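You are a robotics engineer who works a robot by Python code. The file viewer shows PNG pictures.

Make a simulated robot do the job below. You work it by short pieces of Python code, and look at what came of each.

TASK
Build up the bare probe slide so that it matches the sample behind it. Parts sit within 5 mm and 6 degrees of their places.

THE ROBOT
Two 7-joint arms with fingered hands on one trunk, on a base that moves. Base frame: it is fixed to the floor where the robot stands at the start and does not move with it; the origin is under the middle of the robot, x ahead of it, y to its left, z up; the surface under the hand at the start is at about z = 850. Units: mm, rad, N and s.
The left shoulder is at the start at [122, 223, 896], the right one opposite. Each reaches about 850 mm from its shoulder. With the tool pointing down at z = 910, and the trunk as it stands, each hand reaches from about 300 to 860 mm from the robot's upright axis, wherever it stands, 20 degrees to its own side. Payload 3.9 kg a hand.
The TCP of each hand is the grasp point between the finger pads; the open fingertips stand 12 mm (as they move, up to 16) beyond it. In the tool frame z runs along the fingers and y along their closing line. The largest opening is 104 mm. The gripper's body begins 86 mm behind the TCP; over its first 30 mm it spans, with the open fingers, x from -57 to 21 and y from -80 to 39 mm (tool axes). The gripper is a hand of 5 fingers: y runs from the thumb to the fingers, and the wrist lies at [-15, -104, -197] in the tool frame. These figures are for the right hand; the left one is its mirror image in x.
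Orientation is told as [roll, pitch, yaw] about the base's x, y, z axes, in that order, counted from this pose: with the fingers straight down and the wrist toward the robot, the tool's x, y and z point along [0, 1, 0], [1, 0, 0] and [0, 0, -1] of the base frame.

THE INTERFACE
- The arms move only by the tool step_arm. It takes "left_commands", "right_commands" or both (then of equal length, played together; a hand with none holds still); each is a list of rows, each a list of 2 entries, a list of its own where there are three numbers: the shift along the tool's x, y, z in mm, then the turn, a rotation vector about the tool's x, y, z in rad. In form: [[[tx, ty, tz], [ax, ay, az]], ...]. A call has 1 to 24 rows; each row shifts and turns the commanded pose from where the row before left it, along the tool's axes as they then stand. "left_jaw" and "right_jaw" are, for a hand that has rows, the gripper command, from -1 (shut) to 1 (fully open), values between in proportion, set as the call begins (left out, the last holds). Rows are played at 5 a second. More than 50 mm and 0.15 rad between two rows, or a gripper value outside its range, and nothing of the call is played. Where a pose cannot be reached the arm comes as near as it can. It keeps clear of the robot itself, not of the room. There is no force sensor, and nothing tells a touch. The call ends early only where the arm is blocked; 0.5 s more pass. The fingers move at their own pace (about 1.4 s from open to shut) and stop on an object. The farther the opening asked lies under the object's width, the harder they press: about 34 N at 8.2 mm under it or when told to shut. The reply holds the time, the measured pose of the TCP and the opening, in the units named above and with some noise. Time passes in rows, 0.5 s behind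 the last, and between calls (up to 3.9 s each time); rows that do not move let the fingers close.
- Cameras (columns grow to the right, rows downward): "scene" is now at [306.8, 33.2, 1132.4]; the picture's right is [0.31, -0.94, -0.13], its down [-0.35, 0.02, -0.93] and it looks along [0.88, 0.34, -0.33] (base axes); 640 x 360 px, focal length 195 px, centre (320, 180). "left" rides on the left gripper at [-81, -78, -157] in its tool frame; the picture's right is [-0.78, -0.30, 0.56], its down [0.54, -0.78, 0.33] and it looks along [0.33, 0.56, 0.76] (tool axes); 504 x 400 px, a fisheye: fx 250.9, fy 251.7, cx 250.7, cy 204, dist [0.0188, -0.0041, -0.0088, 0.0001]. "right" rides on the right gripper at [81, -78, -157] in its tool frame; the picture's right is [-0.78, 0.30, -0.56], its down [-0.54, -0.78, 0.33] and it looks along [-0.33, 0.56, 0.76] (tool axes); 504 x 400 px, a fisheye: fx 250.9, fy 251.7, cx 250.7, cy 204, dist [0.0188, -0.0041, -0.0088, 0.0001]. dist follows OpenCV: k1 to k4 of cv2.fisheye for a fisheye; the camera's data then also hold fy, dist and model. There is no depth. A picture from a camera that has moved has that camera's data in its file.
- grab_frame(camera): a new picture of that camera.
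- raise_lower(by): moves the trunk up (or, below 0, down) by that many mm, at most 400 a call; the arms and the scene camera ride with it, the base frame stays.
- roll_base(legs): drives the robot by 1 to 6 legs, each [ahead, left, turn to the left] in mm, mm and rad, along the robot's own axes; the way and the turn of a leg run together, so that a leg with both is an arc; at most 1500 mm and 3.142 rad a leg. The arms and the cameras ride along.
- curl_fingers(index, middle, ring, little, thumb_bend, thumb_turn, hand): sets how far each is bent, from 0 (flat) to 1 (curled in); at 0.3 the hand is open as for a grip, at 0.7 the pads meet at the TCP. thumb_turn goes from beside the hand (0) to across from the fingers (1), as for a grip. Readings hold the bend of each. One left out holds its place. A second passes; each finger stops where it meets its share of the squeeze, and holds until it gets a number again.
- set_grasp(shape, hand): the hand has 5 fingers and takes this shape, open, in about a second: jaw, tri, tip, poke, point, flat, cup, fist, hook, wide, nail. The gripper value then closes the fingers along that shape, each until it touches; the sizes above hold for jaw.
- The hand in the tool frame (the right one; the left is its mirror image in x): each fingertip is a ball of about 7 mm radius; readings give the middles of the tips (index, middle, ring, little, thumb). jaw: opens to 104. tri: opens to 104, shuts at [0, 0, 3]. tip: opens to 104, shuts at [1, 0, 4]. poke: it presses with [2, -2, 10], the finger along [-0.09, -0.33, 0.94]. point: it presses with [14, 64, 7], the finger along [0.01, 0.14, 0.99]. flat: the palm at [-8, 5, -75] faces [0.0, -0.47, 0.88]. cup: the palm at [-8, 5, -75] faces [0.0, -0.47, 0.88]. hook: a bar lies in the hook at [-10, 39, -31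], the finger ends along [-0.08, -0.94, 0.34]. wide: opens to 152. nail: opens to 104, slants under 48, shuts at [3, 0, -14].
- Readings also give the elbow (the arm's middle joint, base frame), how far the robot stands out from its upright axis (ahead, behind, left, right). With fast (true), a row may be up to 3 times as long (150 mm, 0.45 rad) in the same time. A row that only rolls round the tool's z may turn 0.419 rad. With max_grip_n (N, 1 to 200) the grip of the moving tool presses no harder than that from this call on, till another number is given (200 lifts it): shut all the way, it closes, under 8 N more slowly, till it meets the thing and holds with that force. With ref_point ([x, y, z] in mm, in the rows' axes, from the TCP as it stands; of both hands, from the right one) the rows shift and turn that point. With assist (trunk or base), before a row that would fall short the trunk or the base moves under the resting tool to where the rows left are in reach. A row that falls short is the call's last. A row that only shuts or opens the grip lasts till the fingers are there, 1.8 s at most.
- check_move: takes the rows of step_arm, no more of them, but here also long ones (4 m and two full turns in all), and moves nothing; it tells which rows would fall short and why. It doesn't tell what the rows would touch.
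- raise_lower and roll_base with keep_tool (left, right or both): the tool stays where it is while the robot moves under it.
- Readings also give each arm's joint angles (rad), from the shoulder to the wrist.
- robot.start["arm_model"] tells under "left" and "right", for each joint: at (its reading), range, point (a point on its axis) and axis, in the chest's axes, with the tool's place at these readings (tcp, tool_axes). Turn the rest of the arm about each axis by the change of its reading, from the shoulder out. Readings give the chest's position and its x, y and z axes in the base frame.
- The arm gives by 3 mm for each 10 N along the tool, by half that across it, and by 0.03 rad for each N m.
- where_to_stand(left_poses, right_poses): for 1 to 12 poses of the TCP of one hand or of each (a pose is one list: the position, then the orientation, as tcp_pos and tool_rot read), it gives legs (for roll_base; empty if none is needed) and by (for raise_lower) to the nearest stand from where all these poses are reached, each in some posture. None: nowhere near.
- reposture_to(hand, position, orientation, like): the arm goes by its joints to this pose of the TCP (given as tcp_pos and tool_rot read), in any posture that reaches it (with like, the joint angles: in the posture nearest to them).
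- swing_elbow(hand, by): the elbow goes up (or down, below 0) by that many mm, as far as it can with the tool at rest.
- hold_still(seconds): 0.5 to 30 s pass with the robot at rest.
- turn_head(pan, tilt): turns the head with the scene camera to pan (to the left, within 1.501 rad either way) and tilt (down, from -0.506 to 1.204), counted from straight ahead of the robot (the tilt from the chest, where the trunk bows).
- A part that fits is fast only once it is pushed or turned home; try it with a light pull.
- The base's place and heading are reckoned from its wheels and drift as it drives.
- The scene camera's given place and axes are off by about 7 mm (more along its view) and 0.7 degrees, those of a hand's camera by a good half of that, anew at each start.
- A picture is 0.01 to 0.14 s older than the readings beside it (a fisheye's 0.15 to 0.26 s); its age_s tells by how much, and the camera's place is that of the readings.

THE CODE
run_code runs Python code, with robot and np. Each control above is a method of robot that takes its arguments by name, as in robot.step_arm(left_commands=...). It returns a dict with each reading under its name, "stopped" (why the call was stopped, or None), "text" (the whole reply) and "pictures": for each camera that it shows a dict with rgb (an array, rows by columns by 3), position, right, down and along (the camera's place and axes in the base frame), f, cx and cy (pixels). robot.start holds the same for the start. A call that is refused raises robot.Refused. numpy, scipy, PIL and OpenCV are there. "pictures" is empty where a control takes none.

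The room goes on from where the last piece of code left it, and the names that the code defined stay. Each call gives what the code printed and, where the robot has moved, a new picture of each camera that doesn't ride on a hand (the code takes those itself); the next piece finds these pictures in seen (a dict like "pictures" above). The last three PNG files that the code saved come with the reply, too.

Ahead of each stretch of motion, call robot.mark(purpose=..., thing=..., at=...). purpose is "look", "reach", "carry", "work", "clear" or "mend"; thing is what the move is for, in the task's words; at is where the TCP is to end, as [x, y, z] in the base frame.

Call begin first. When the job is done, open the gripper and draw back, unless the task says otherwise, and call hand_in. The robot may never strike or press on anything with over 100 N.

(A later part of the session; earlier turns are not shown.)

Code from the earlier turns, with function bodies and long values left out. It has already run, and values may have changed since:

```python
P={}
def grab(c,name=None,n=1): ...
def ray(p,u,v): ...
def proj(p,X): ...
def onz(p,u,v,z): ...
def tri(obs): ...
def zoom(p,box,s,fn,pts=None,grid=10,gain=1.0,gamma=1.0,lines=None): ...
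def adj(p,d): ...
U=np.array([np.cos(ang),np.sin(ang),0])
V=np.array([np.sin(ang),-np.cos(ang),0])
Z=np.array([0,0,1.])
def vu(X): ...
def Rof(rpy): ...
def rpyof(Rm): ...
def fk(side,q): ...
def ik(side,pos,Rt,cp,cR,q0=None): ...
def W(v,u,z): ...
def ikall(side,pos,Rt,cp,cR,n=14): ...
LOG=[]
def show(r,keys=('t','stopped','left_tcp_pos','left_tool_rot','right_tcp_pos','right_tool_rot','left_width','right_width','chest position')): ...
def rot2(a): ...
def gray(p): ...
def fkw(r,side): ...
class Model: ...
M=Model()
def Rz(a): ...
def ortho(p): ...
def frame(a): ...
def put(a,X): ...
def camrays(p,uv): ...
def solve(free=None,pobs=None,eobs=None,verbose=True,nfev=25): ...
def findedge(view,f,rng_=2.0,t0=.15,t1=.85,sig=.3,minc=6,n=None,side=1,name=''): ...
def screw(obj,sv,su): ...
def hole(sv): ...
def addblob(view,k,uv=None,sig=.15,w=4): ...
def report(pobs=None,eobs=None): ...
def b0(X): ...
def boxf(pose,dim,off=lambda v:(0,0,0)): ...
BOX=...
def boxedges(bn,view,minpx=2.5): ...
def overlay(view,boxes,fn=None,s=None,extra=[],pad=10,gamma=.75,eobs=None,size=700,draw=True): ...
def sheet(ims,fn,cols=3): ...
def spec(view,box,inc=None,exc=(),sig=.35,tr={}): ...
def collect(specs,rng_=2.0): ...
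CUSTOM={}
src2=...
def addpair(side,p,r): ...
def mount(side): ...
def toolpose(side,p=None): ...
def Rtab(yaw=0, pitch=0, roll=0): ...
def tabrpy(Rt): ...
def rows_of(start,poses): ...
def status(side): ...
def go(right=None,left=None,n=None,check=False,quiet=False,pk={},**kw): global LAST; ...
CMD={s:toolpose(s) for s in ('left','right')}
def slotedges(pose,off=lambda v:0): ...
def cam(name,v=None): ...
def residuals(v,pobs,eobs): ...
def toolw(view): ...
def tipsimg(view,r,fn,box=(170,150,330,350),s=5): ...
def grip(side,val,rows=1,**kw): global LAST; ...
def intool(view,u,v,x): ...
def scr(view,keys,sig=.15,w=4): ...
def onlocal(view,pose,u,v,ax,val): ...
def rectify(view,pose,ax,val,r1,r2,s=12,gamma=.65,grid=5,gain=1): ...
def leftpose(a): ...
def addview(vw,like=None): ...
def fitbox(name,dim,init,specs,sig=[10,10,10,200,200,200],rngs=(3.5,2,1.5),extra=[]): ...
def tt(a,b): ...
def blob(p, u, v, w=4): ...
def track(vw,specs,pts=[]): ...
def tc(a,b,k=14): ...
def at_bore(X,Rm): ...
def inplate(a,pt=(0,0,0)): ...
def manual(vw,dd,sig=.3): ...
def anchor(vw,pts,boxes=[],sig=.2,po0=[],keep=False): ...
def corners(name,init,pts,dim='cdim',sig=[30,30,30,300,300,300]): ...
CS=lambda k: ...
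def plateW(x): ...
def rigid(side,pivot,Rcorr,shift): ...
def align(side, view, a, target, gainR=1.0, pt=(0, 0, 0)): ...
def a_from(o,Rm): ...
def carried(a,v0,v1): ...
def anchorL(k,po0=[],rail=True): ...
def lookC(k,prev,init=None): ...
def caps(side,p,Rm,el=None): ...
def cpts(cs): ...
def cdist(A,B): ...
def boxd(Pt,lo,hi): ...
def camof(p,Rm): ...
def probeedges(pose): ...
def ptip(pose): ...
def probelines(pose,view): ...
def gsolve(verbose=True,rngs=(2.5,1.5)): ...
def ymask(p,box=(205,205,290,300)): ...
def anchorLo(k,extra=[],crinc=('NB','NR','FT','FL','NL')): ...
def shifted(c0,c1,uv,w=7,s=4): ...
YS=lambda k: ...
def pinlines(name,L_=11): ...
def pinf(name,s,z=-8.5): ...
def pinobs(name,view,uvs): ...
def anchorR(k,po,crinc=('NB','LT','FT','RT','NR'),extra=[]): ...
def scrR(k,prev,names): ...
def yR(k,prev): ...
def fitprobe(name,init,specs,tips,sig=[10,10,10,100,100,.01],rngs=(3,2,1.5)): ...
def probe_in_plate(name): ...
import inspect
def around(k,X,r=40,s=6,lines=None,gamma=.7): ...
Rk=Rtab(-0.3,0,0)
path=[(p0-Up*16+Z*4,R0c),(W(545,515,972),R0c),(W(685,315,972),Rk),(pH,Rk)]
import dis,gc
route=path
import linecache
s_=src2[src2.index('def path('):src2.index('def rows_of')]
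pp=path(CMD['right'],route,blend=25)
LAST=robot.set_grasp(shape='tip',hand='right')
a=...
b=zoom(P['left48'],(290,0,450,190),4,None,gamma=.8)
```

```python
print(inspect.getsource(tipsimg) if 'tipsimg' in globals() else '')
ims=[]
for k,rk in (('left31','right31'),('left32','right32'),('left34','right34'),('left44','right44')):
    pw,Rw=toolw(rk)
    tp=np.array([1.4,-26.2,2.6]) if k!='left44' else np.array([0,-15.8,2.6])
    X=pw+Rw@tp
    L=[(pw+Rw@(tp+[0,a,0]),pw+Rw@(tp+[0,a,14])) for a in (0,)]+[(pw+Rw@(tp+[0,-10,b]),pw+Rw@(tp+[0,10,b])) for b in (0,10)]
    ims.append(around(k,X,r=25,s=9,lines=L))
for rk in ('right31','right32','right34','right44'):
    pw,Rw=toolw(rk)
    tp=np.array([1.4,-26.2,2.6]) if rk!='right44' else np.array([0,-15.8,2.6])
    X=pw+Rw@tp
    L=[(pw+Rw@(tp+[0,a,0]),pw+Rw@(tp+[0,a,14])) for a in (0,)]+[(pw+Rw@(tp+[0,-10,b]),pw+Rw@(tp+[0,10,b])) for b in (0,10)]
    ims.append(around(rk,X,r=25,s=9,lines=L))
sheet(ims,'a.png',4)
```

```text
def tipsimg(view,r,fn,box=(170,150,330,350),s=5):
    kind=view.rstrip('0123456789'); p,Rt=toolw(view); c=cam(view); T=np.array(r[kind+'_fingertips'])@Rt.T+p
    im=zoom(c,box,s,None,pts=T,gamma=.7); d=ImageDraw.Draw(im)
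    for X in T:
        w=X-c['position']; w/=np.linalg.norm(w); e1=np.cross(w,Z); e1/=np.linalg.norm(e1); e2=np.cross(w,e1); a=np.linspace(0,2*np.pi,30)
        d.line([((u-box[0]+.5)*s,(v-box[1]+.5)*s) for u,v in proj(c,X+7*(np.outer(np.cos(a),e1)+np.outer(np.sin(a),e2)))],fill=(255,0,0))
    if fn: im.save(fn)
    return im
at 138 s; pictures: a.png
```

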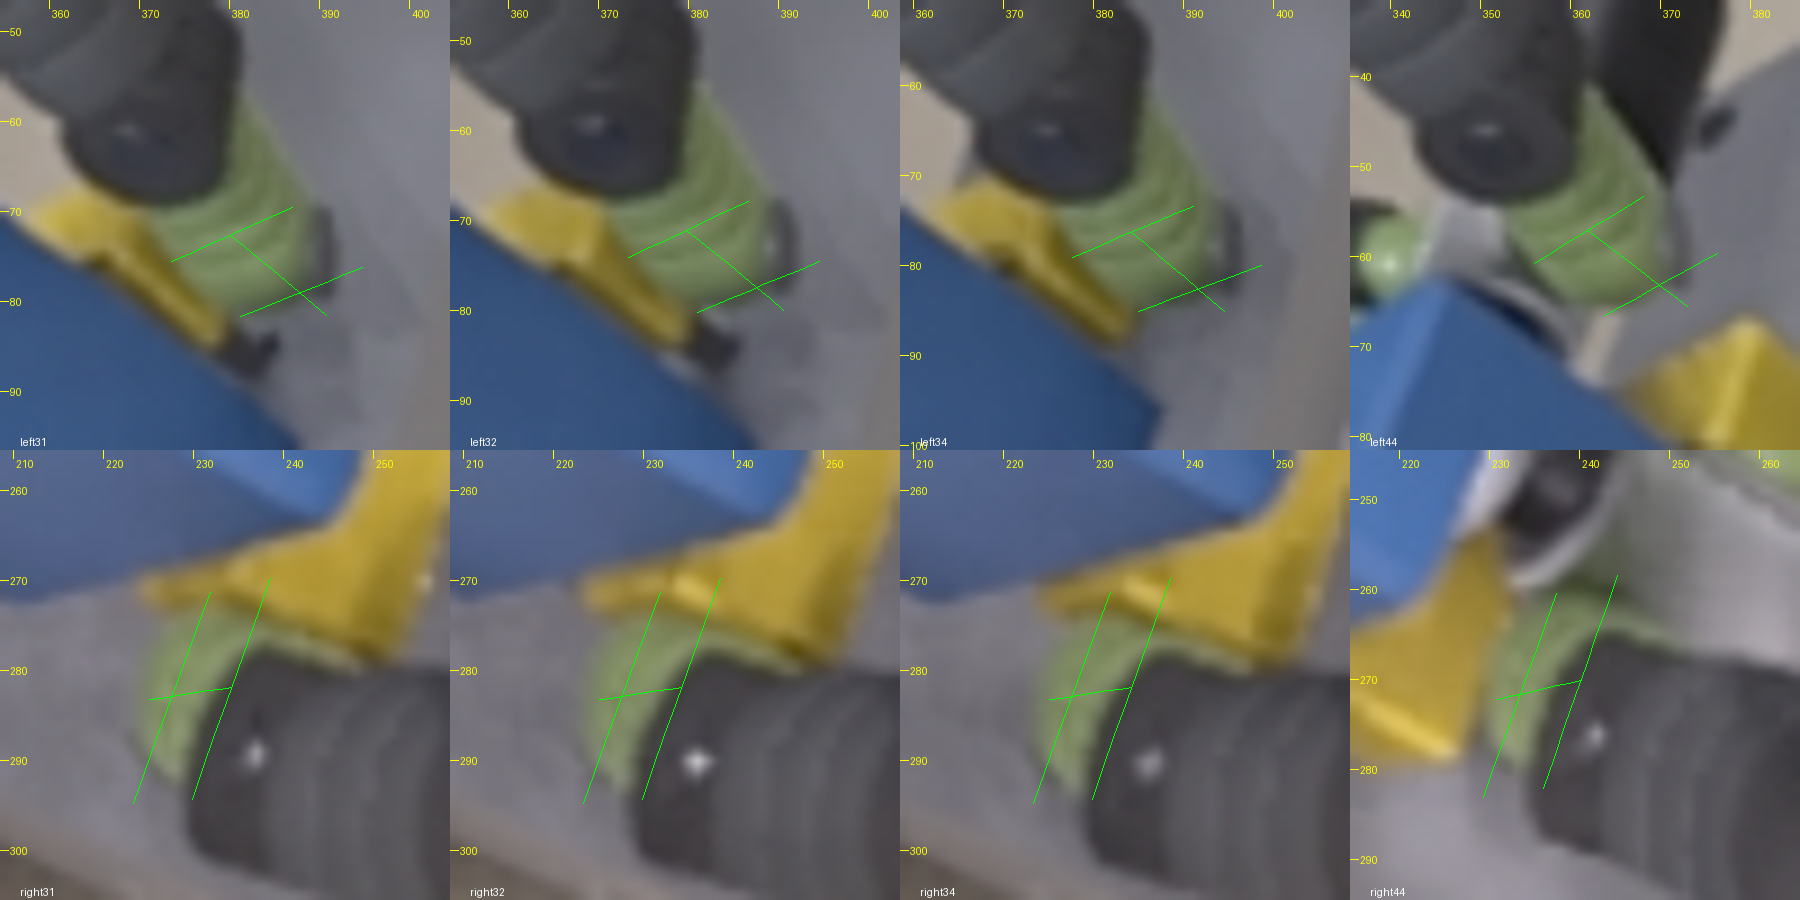

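```python
po,eo=anchor('right48',[],[('rack',('LT','FT','RT'),{}),('red',('LB','FT','RT','NB','FL','NR'),{})])
pw,Rw=toolw('right48'); pr,Rr=toolpose('right',P['right48'])
print('true',vu(pw),tabrpy(Rw),'reading',vu(pr))
d=pw-pr
pG=W(698.4,296.0,922.4)-d*np.array([1,1,.5])
print(vu(pG))
overlay('right48',['red'],'b.png',eobs=eo,size=600)
go(right=[(pG,Rk)],n=5,right_jaw=50/52-1)
print(LAST['right_fingertips'])
grab('right','right49',4); addview('right49','right48')
po,eo=anchor('right49',[],[('rack',('LT','FT'),{}),('red',('LB','RT','FL'),{})])
pw,Rw=toolw('right49'); print('true',vu(pw),tabrpy(Rw)); print([vu(pw+Rw@np.array(t)) for t in np.array(LAST['right_fingertips'])[[0,4]]])
a=tipsimg('right49',LAST,None,box=(190,190,300,310),s=7); b=overlay('right49',['red','rack'],eobs=eo,size=800)
sheet([a,b],'a.png',2)
```

```text
right48 [-0.74  0.63  0.62 -0.58 -0.85 -3.82] rms 0.47 17
true [698.43 295.31 949.35] [-0.15  0.42  0.07] reading [698.9  295.32 950.48]
[698.87 296.   922.96]
right at [698.39 295.52 923.42] [-0.08  0.29 -0.05] | off cmd [-0.48 -0.48  0.46] mrad [-1.3   5.05  4.43] w 47.6
[[-0.1, 31.2, 3.9], [-8.8, -3.6, -46.9], [-25.3, -7.6, -55.1], [-36.2, -9.7, -61.5], [0.3, -31.7, 2.8]]
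right49 [-0.15  0.64  0.37 -0.2  -0.05 -2.41] rms 0.42 13
true [698.04 295.08 922.88] [-0.15  0.35  0.05]
[array([729.22, 295.  , 918.79]), array([666.32, 295.35, 920.27])]
at 142 s; pictures: scene, b.png, a.png
```

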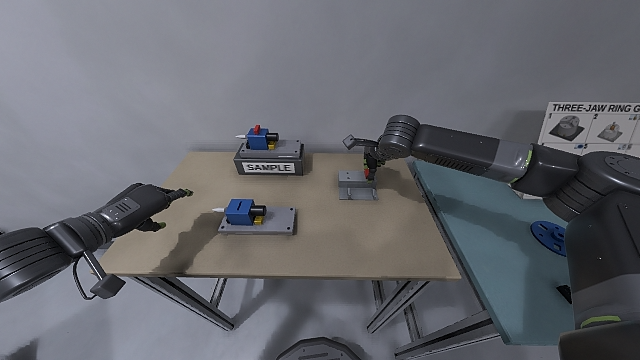

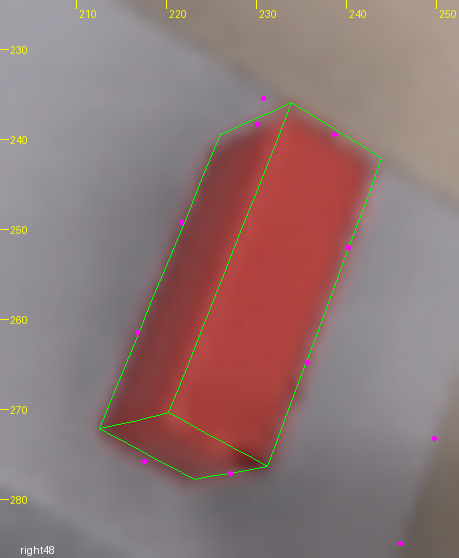

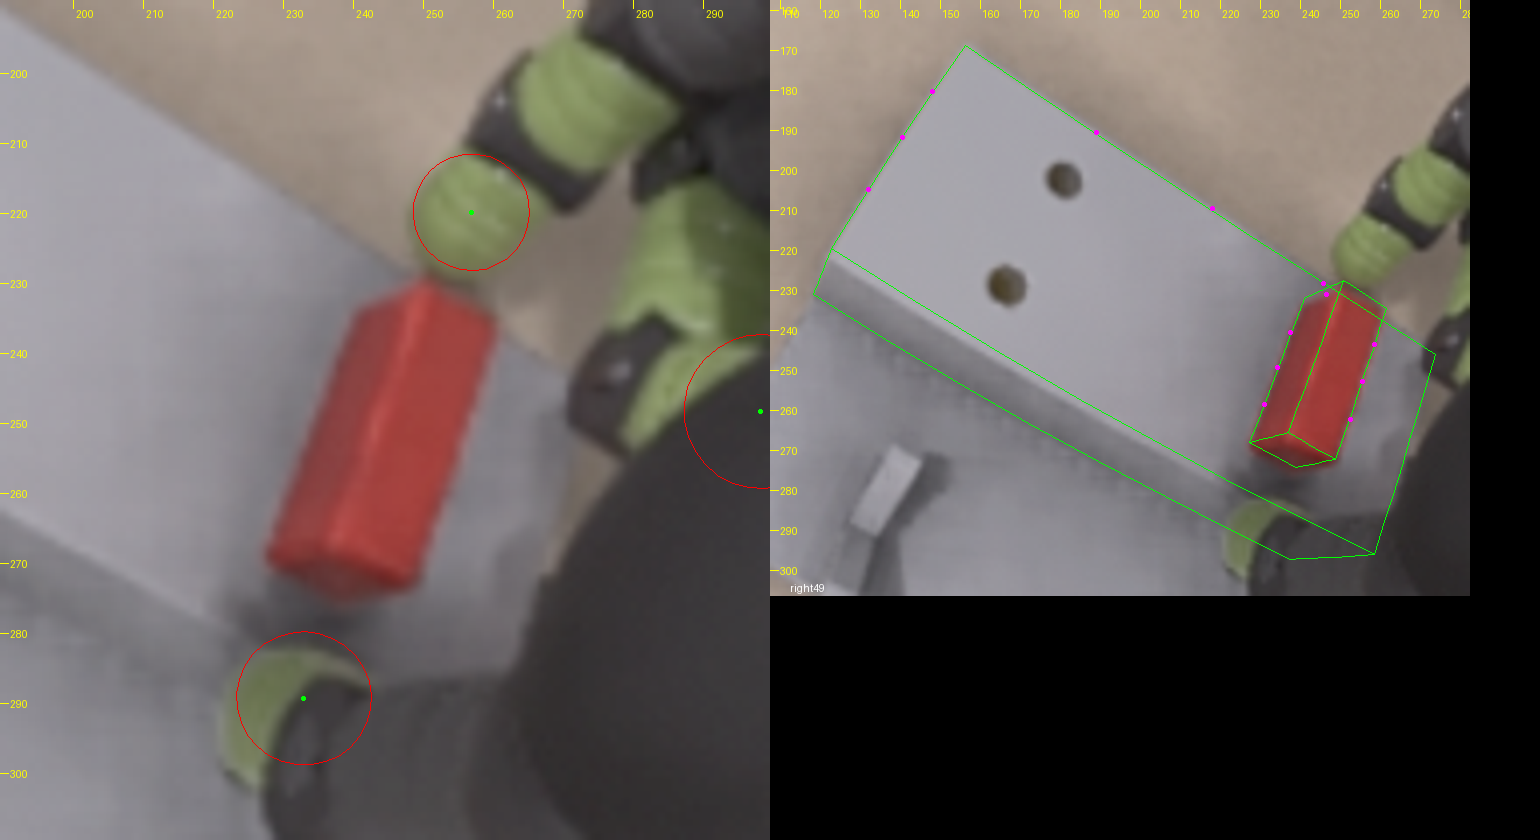

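```python
p0,R0c=CMD['right']
go(right=[(p0+U*1.0,R0c)],n=3,right_jaw=-1,max_grip_n=15)
print(LAST['right_fingertips'],LAST['right_bend'])
grab('right','right50',4); addview('right50','right49')
po,eo=anchor('right50',[],[('rack',('LT','FT'),{})])
a=tipsimg('right50',LAST,None,box=(190,190,300,310),s=7); b=overlay('right50',['red','rack'],eobs=eo,size=800)
sheet([a,b],'a.png',2)
```

```text
right at [698.34 296.53 924.86] [-0.07  0.11 -0.13] | off cmd [-0.54 -0.47  1.9 ] mrad [-1.29  1.89  2.99] w 31.7
[[1.2, 23.6, 3.8], [-9.1, -3.3, -49.4], [-24.9, -7.5, -57.8], [-36.4, -7.7, -63.7], [-0.7, -23.0, 3.2]] [0.57, 0.95, 0.97, 0.98, 0.6, 1.0]
right50 [-1.08  1.76 -0.16 -1.47 -0.94 -0.44] rms 0.05 5
at 143 s; pictures: scene, a.png
```

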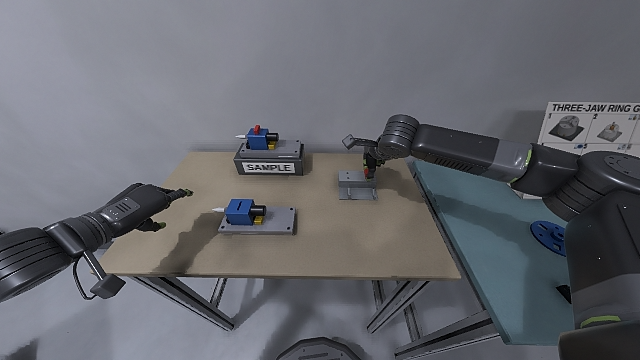

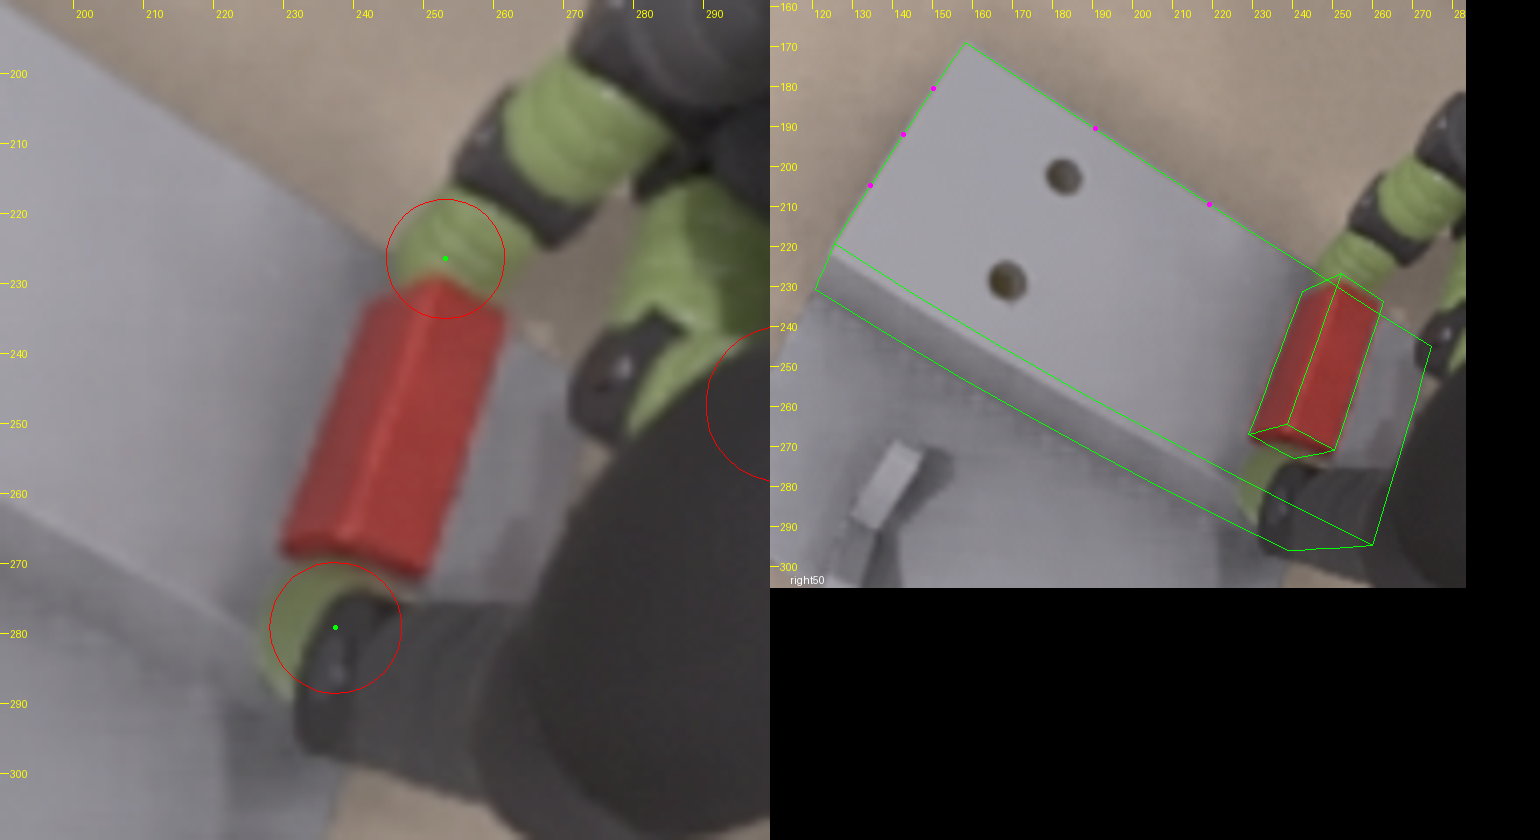

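```python
def rmask(k):
    a=P[k]['rgb'].astype(float); m=(a[...,0]>1.6*a[...,1])&(a[...,0]>50); m[:200]=0; m[300:]=0; m[:,:190]=0; m[:,290:]=0
    ys,xs=np.nonzero(m); return xs.mean().round(2),ys.mean().round(2),len(xs),xs.max(),ys.min()
p0,R0c=CMD['right']
robot.mark(purpose='carry',thing='red key',at=[float(x) for x in plateW([-0.7,37.5,64])])
print(rmask('right50'))
go(right=[(p0+Z*14,R0c)],n=4)
print(LAST['right_fingertips'],LAST['right_bend'])
grab('right','right51',4); m0=rmask('right50'); m1=rmask('right51'); print(m1)
e=np.array(LAST['right_tcp_pos'])-CMD['right'][0]
if abs(m1[3]-m0[3])<=2 and abs(m1[4]-m0[4])<=2 and e[2]>-3:
    go(right=[(p0+Z*44,R0c)],n=5)
    print(LAST['right_fingertips'],LAST['right_bend'])
grab('right','right52',4); print(rmask('right52')); grab('scene','scene52',4)
sheet([zoom(P[k],(190,200,290,310),6,None,gamma=.7) for k in('right50','right51','right52')],'a.png',3)
zoom(P['scene52'],(335,135,395,195),12,'b.png',gamma=.8)
```

```text
(np.float64(246.44), np.float64(251.1), 879, np.int64(262), np.int64(229))
right at [700.17 297.1  937.91] [-0.07  0.15  0.04] | off cmd [1.29 0.1  0.94] mrad [-1.23  2.55  5.93] w 30.3
[[0.4, 23.0, 3.8], [-9.3, -2.0, -58.3], [-24.7, -5.1, -64.9], [-36.8, -6.2, -70.1], [0.0, -20.1, 3.6]] [0.58, 1.0, 1.0, 1.0, 0.6, 1.0]
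(np.float64(245.39), np.float64(250.67), 900, np.int64(261), np.int64(229))
right at [697.93 296.1  967.21] [-0.15  0.23 -0.09] | off cmd [-0.95 -0.9   0.24] mrad [-2.68  4.1   3.62] w 30.4
[[0.4, 23.0, 3.8], [-9.3, -2.0, -58.3], [-24.7, -5.1, -64.9], [-36.8, -6.2, -70.1], [0.0, -20.1, 3.6]] [0.58, 1.0, 1.0, 1.0, 0.6, 1.0]
(np.float64(243.86), np.float64(251.2), 1006, np.int64(261), np.int64(229))
at 146 s; pictures: scene, a.png, b.png
```

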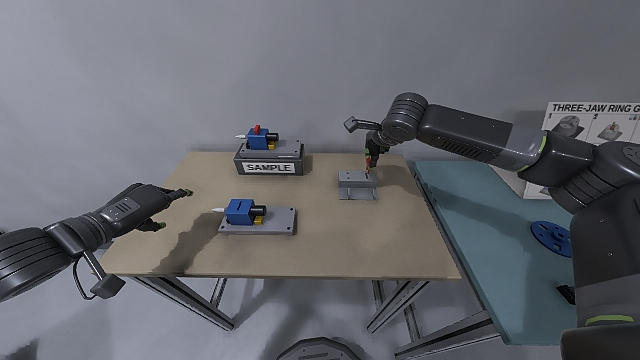

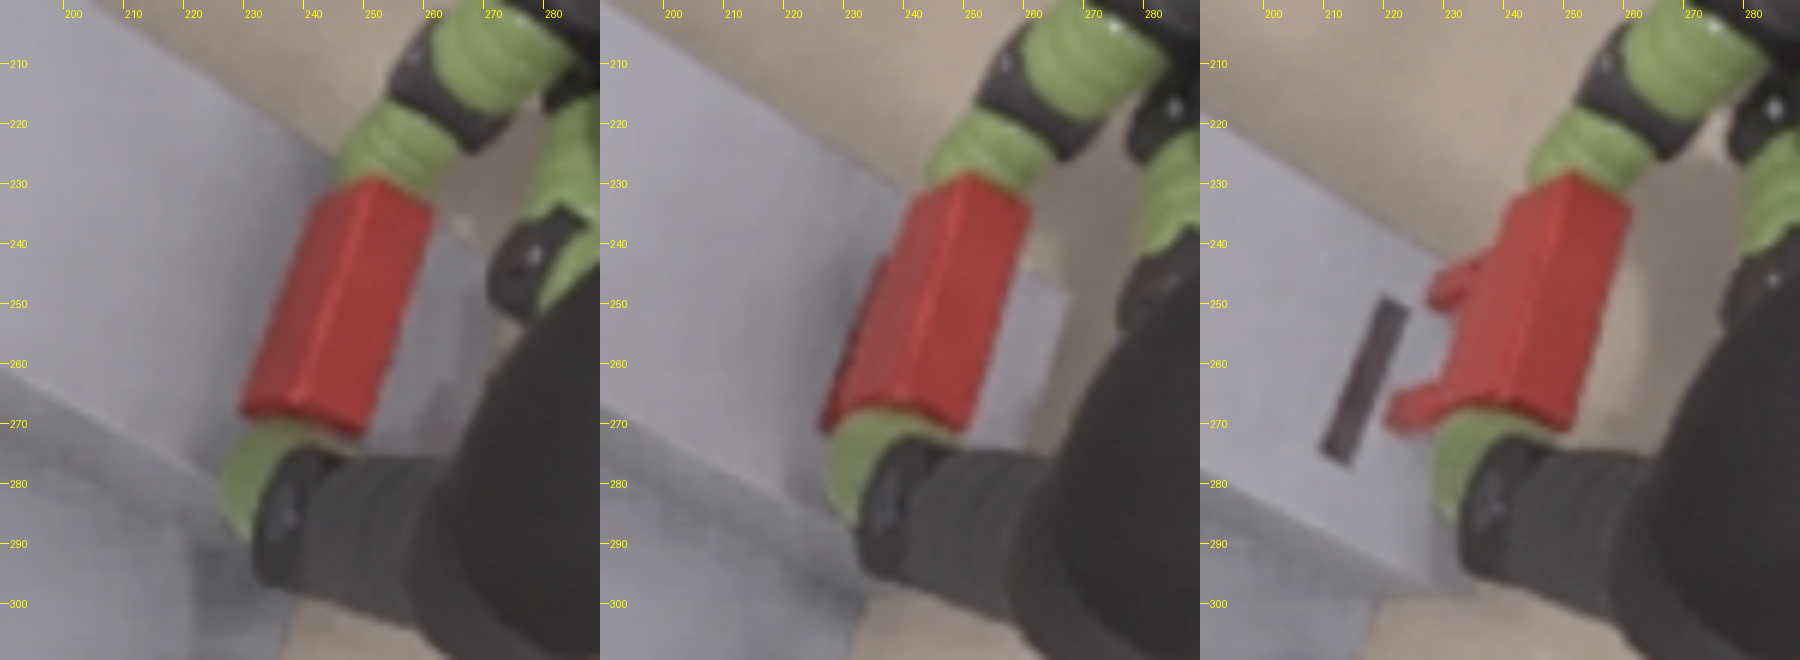

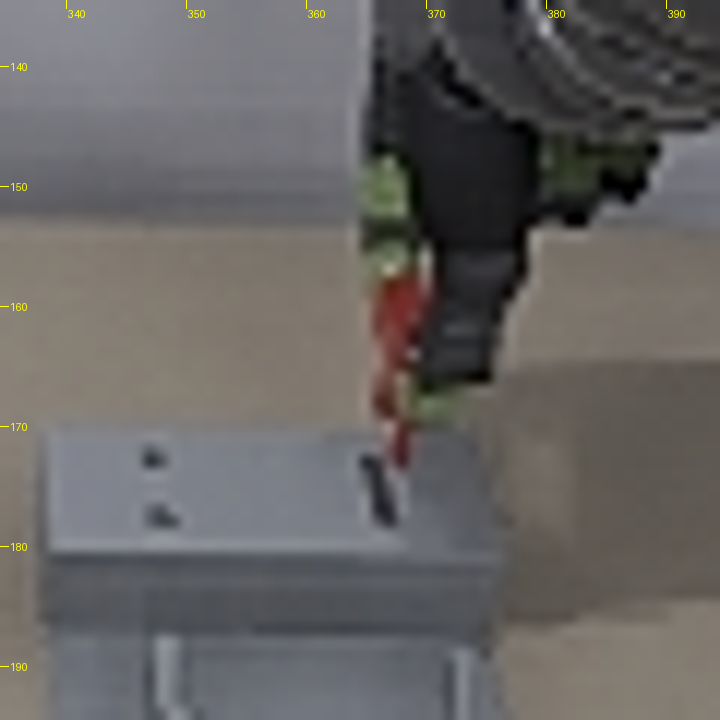

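```python
addview('right51','right50'); addview('right52','right50')
a0=np.r_[M.v['red'],0,0]
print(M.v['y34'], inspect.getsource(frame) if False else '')
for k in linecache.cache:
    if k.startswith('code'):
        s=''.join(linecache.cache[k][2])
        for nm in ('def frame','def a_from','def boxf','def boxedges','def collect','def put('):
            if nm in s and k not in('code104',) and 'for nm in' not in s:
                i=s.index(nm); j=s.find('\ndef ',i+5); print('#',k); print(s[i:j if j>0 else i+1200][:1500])
```

```text
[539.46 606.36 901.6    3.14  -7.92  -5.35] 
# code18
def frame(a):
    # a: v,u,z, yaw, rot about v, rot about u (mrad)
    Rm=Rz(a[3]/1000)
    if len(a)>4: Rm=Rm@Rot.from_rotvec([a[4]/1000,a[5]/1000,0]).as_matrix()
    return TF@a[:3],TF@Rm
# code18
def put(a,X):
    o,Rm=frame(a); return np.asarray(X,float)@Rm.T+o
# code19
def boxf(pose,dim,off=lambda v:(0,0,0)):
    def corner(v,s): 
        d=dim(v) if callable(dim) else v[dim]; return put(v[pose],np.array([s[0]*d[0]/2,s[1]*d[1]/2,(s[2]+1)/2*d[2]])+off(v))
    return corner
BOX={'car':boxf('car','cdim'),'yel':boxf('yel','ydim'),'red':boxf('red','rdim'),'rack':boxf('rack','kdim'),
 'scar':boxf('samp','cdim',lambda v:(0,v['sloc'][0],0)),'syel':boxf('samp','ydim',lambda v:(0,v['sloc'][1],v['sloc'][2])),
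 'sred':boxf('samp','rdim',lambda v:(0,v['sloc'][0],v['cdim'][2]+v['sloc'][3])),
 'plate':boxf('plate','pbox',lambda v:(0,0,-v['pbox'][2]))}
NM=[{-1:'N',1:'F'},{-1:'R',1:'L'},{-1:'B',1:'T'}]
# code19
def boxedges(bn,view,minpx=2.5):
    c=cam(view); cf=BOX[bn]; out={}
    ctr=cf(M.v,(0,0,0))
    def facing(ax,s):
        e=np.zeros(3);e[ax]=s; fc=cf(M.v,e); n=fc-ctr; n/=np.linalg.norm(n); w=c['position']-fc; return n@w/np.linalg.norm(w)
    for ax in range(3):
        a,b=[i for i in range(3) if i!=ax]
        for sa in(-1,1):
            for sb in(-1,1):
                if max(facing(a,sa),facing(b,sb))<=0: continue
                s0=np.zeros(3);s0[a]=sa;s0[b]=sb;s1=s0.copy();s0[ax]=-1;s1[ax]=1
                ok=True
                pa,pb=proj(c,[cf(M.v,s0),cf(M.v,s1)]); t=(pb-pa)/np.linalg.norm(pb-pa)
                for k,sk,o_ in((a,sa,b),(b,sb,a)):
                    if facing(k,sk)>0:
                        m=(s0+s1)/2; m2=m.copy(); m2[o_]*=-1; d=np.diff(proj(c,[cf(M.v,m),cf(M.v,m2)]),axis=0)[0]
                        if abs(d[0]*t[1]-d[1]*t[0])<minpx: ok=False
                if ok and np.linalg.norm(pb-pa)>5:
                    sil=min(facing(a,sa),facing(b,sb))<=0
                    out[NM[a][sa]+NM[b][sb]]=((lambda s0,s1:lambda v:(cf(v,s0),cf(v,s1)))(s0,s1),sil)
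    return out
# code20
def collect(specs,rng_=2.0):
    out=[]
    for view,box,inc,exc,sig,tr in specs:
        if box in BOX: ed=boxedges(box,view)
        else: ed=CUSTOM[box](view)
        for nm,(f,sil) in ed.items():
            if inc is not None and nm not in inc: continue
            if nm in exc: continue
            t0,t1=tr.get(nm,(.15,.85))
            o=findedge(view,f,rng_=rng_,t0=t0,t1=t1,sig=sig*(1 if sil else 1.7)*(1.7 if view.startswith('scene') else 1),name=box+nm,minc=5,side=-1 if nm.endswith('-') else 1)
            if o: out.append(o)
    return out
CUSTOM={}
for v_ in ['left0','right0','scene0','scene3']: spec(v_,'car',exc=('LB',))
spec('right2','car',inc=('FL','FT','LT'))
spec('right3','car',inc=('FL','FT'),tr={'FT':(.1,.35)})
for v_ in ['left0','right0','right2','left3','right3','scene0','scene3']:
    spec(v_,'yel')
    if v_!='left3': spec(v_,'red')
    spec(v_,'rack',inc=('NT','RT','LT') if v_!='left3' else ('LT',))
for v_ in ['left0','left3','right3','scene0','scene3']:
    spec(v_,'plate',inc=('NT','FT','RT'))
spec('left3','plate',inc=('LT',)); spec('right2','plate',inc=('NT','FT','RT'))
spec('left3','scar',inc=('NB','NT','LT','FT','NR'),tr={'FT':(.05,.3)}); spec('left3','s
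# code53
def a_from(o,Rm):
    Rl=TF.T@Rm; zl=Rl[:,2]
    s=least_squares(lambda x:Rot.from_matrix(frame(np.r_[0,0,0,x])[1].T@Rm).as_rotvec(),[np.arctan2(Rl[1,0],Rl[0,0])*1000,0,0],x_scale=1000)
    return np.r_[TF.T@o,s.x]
at 146 s; pictures: none, as the robot has not moved
```

```python
M.add('fdim',[28.,4.,26.,13.,11.],[2,1,5,3,5])
def forklines(pose,side=(1,)):
    w,t,L,g,h=M.v['fdim']; out=[]
    for sy in side:
        pts=[(-w/2,0),(-w/2,-L),(-g/2,-L),(-g/2,-h),(g/2,-h),(g/2,-L),(w/2,-L),(w/2,0)]
        X=put(M.v[pose],[(a,sy*t/2,b) for a,b in pts]); out+=[(X[i],X[i+1]) for i in range(len(X)-1)]
    for a in(-w/2,g/2):
        X=put(M.v[pose],[(a,t/2,-L),(a,-t/2,-L),(a,-t/2,0 if a<0 else -h)]); out+=[(X[0],X[1]),(X[1],X[2])]
    return out
a0=np.r_[M.v['red'],0,0]; a0[0]-=.5
init=carried(a0,'right50','right52')
eo=fitbox('k52','rdim',init,[('right52',('RT','FT','FL'),{})],sig=[1,1,1,10,10,10])
print(init,M.v['k52'])
a=overlay('right52',['k52'],extra=forklines('k52'),eobs=eo,size=800,pad=14); b=overlay('right52',['k52'],extra=forklines('k52'),eobs=eo,size=800,pad=14,draw=False)
sheet([a,b],'a.png',2)
```

```text
[697.5  295.53 954.2   -4.55  -1.4    2.2 ] [697.3  295.51 954.09   1.98  -1.41   5.92]
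at 146 s; pictures: a.png
```

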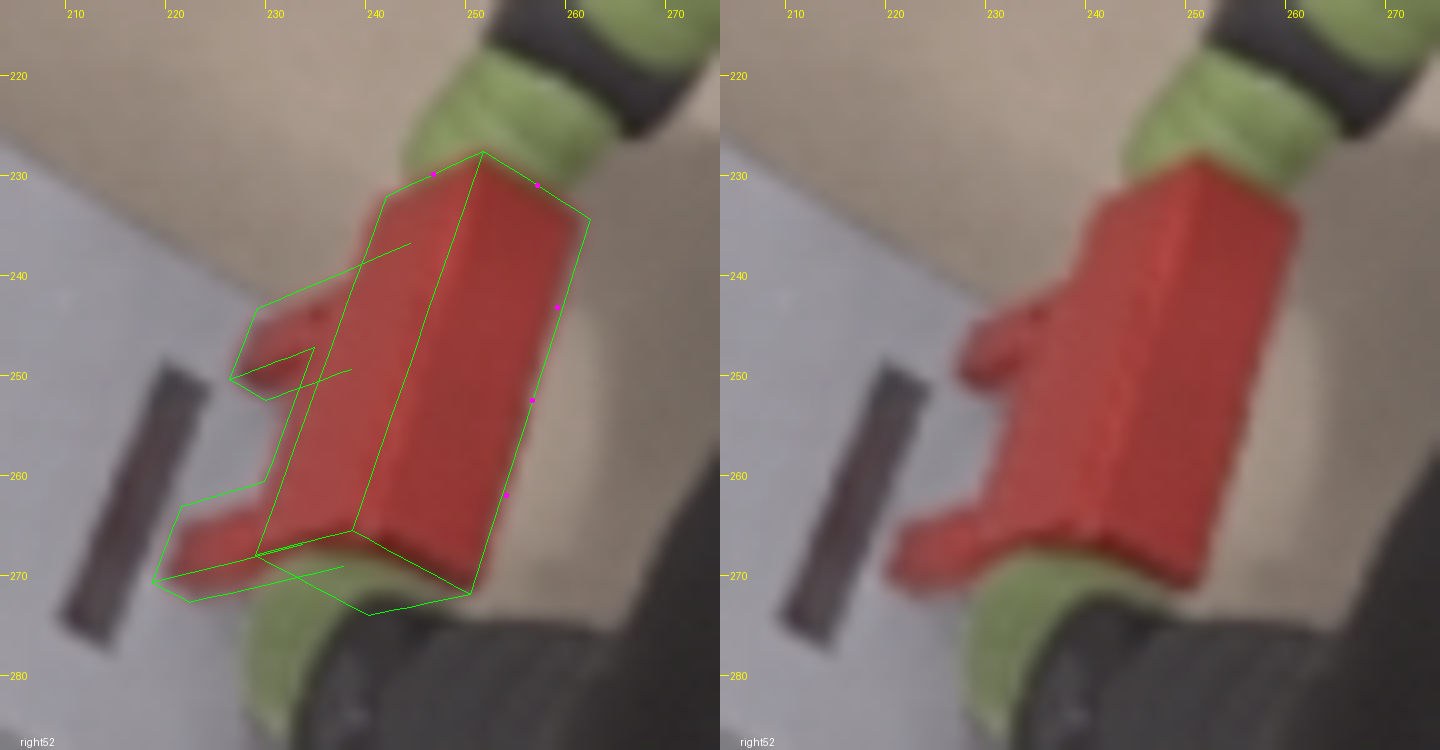

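```python
M.v['fdim'][:]=[27.5,4,26.5,15.5,11.5]
print('carriage',inplate(M.v['cr'],(0,0,51.7)))
tgt=align('right','right52',M.v['k52'],(-0.6,37.3,87.5),gainR=0.)
p0,R0c=CMD['right']; print(vu(tgt[0]),tabrpy(tgt[1]))
route=[(p0+Z*22+U*20,R0c),(tgt[0]+Z*16-U*40+V*18,tgt[1]),(tgt[0]+Z*8,tgt[1]),tgt]
go(right=route,check=True,pk=dict(blend=25))
lc=P['left48']; print('left cam',vu(lc['position']),'right cam then',vu(tgt[0]+tgt[1]@np.array([81,-78,-157.])))
pl_,Rl_=CMD['left']; print([vu(pl_+Rl_@np.array(x)).round() for x in ([0,46,4],[0,-46,4],[15,-104,-197],[0,0,-90])])
robot.mark(purpose='carry',thing='red key',at=[float(x) for x in tgt[0]-Z*32])
go(right=route,pk=dict(blend=25))
print(LAST['right_fingertips'],LAST['right_bend'])
grab('right','right53',5); grab('left','left53',5); grab('scene','scene53',4); print(rmask('right53'))
a=zoom(P['right53'],(150,170,310,330),5,None,gamma=.8); b=zoom(P['left53'],(250,20,410,180),5,None,gamma=.8)
sheet([a,b],'a.png',2)
```

```text
carriage (array([-0.47, 37.4 , 51.73]), array([ 0.03,  0.3 , -0.36]))
[539.94 651.1  998.05] [ 0.   0.  -0.3]
13 rows every row is in reach
right fingertips at the last pose, as now bent (base frame): [[760.0, 406.0, 994.0], [733.0, 405.0, 1056.0], [724.0, 392.0, 1063.0], [719.0, 381.0, 1068.0], [719.0, 420.0, 995.0]]
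left cam [ 341.05  756.48 1019.5 ] right cam then [ 462.36  732.5  1155.05]
[array([557., 770., 974.]), array([492., 821., 934.]), array([ 340.,  845., 1076.]), array([ 470.,  786., 1030.])]
right at [539.65 651.47 998.81] [-0.08  0.16 -0.08] | off cmd [-0.28  0.38  0.76] mrad [-1.4   2.75  3.84] w 30.4
[[0.4, 23.0, 3.8], [-9.3, -2.0, -58.3], [-25.2, -4.6, -64.6], [-36.8, -6.2, -70.1], [0.0, -20.1, 3.6]] [0.58, 1.0, 1.0, 1.0, 0.6, 1.0]
(np.float64(244.0), np.float64(250.93), 1045, np.int64(261), np.int64(229))
at 149 s; pictures: scene, a.png
```

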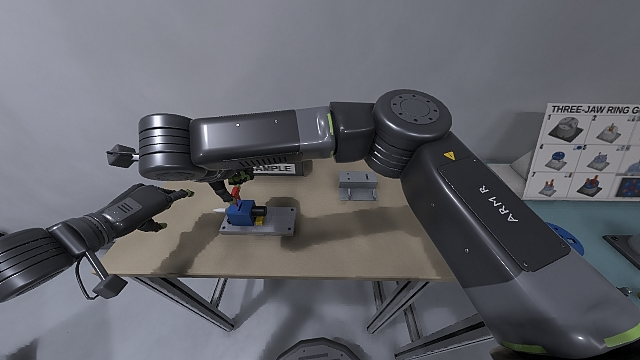

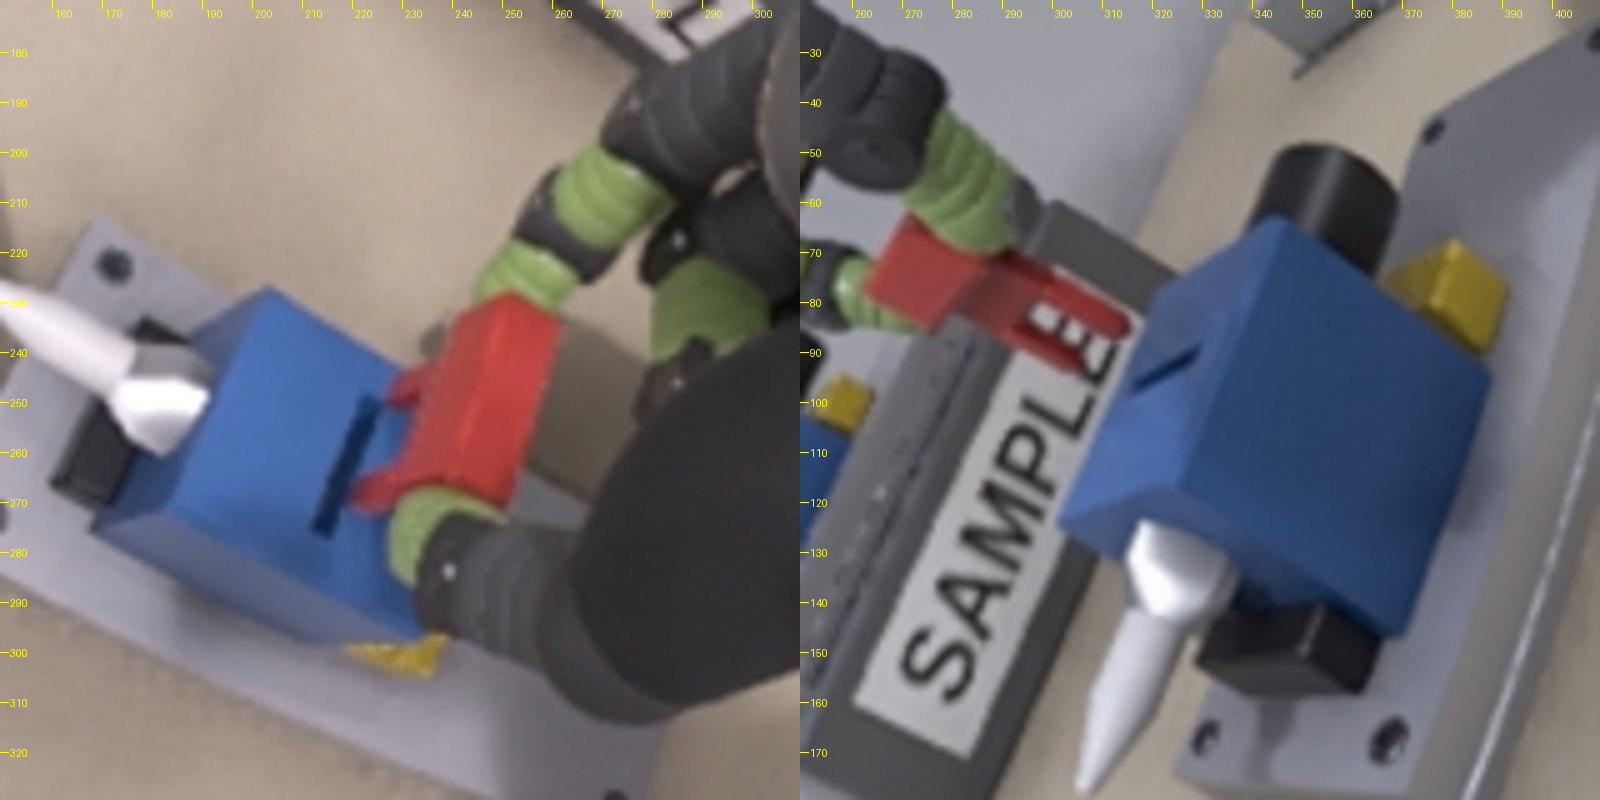

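```python
addview('right53'); addview('left53','left47')
print(CUSTOM.keys())
anchorLo(53,crinc=('NB','NR','NL','RT'))
po=manual('right53',scrR(53,47,['pFL','pNL']),.25)
po,eo=anchor('right53',[],[('plate',('NT','LT'),{}),('cr',('FT','NB','FL','NL'),{'FT':(.05,.45),'NB':(.1,.7),'FL':(.1,.5)})],po0=po)
init=carried(M.v['k52'],'right52','right53')
M.add('k53',init,[10,10,10,200,200,200]); BOX['k53']=boxf('k53','rdim')
print(inplate(init),inplate(init,(0,0,-26.5))[0])
def slotlines(vw): return [f(M.v)[:2] for f,_ in CUSTOM['slotr'](vw).values()]
ims=[overlay(v,['k53'],extra=forklines('k53')+slotlines(v),eobs=[],size=850,pad=8) for v in('right53','left53')]
ims+=[overlay(v,['k53'],extra=forklines('k53')+slotlines(v),eobs=[],size=850,pad=8,draw=False) for v in('right53','left53')]
sheet(ims,'a.png',2)
overlay('right53',['cr','plate'],'b.png',eobs=eo,size=1000)
```

```text
dict_keys(['slot', 'probe', 'slotr', 'q42', 'q43', 'q45'])
left53 [ 0.64  1.45 -1.04 -1.3   0.55 -0.92] rms 0.38 30
right53 [ 0.61  0.34  1.08  0.19  1.17 -0.17] rms 0.27 11
(array([ 2.8 , 37.46, 88.76]), array([-0.07,  0.12,  0.28])) [ 2.74 37.43 62.26]
at 149 s; pictures: a.png, b.png
```

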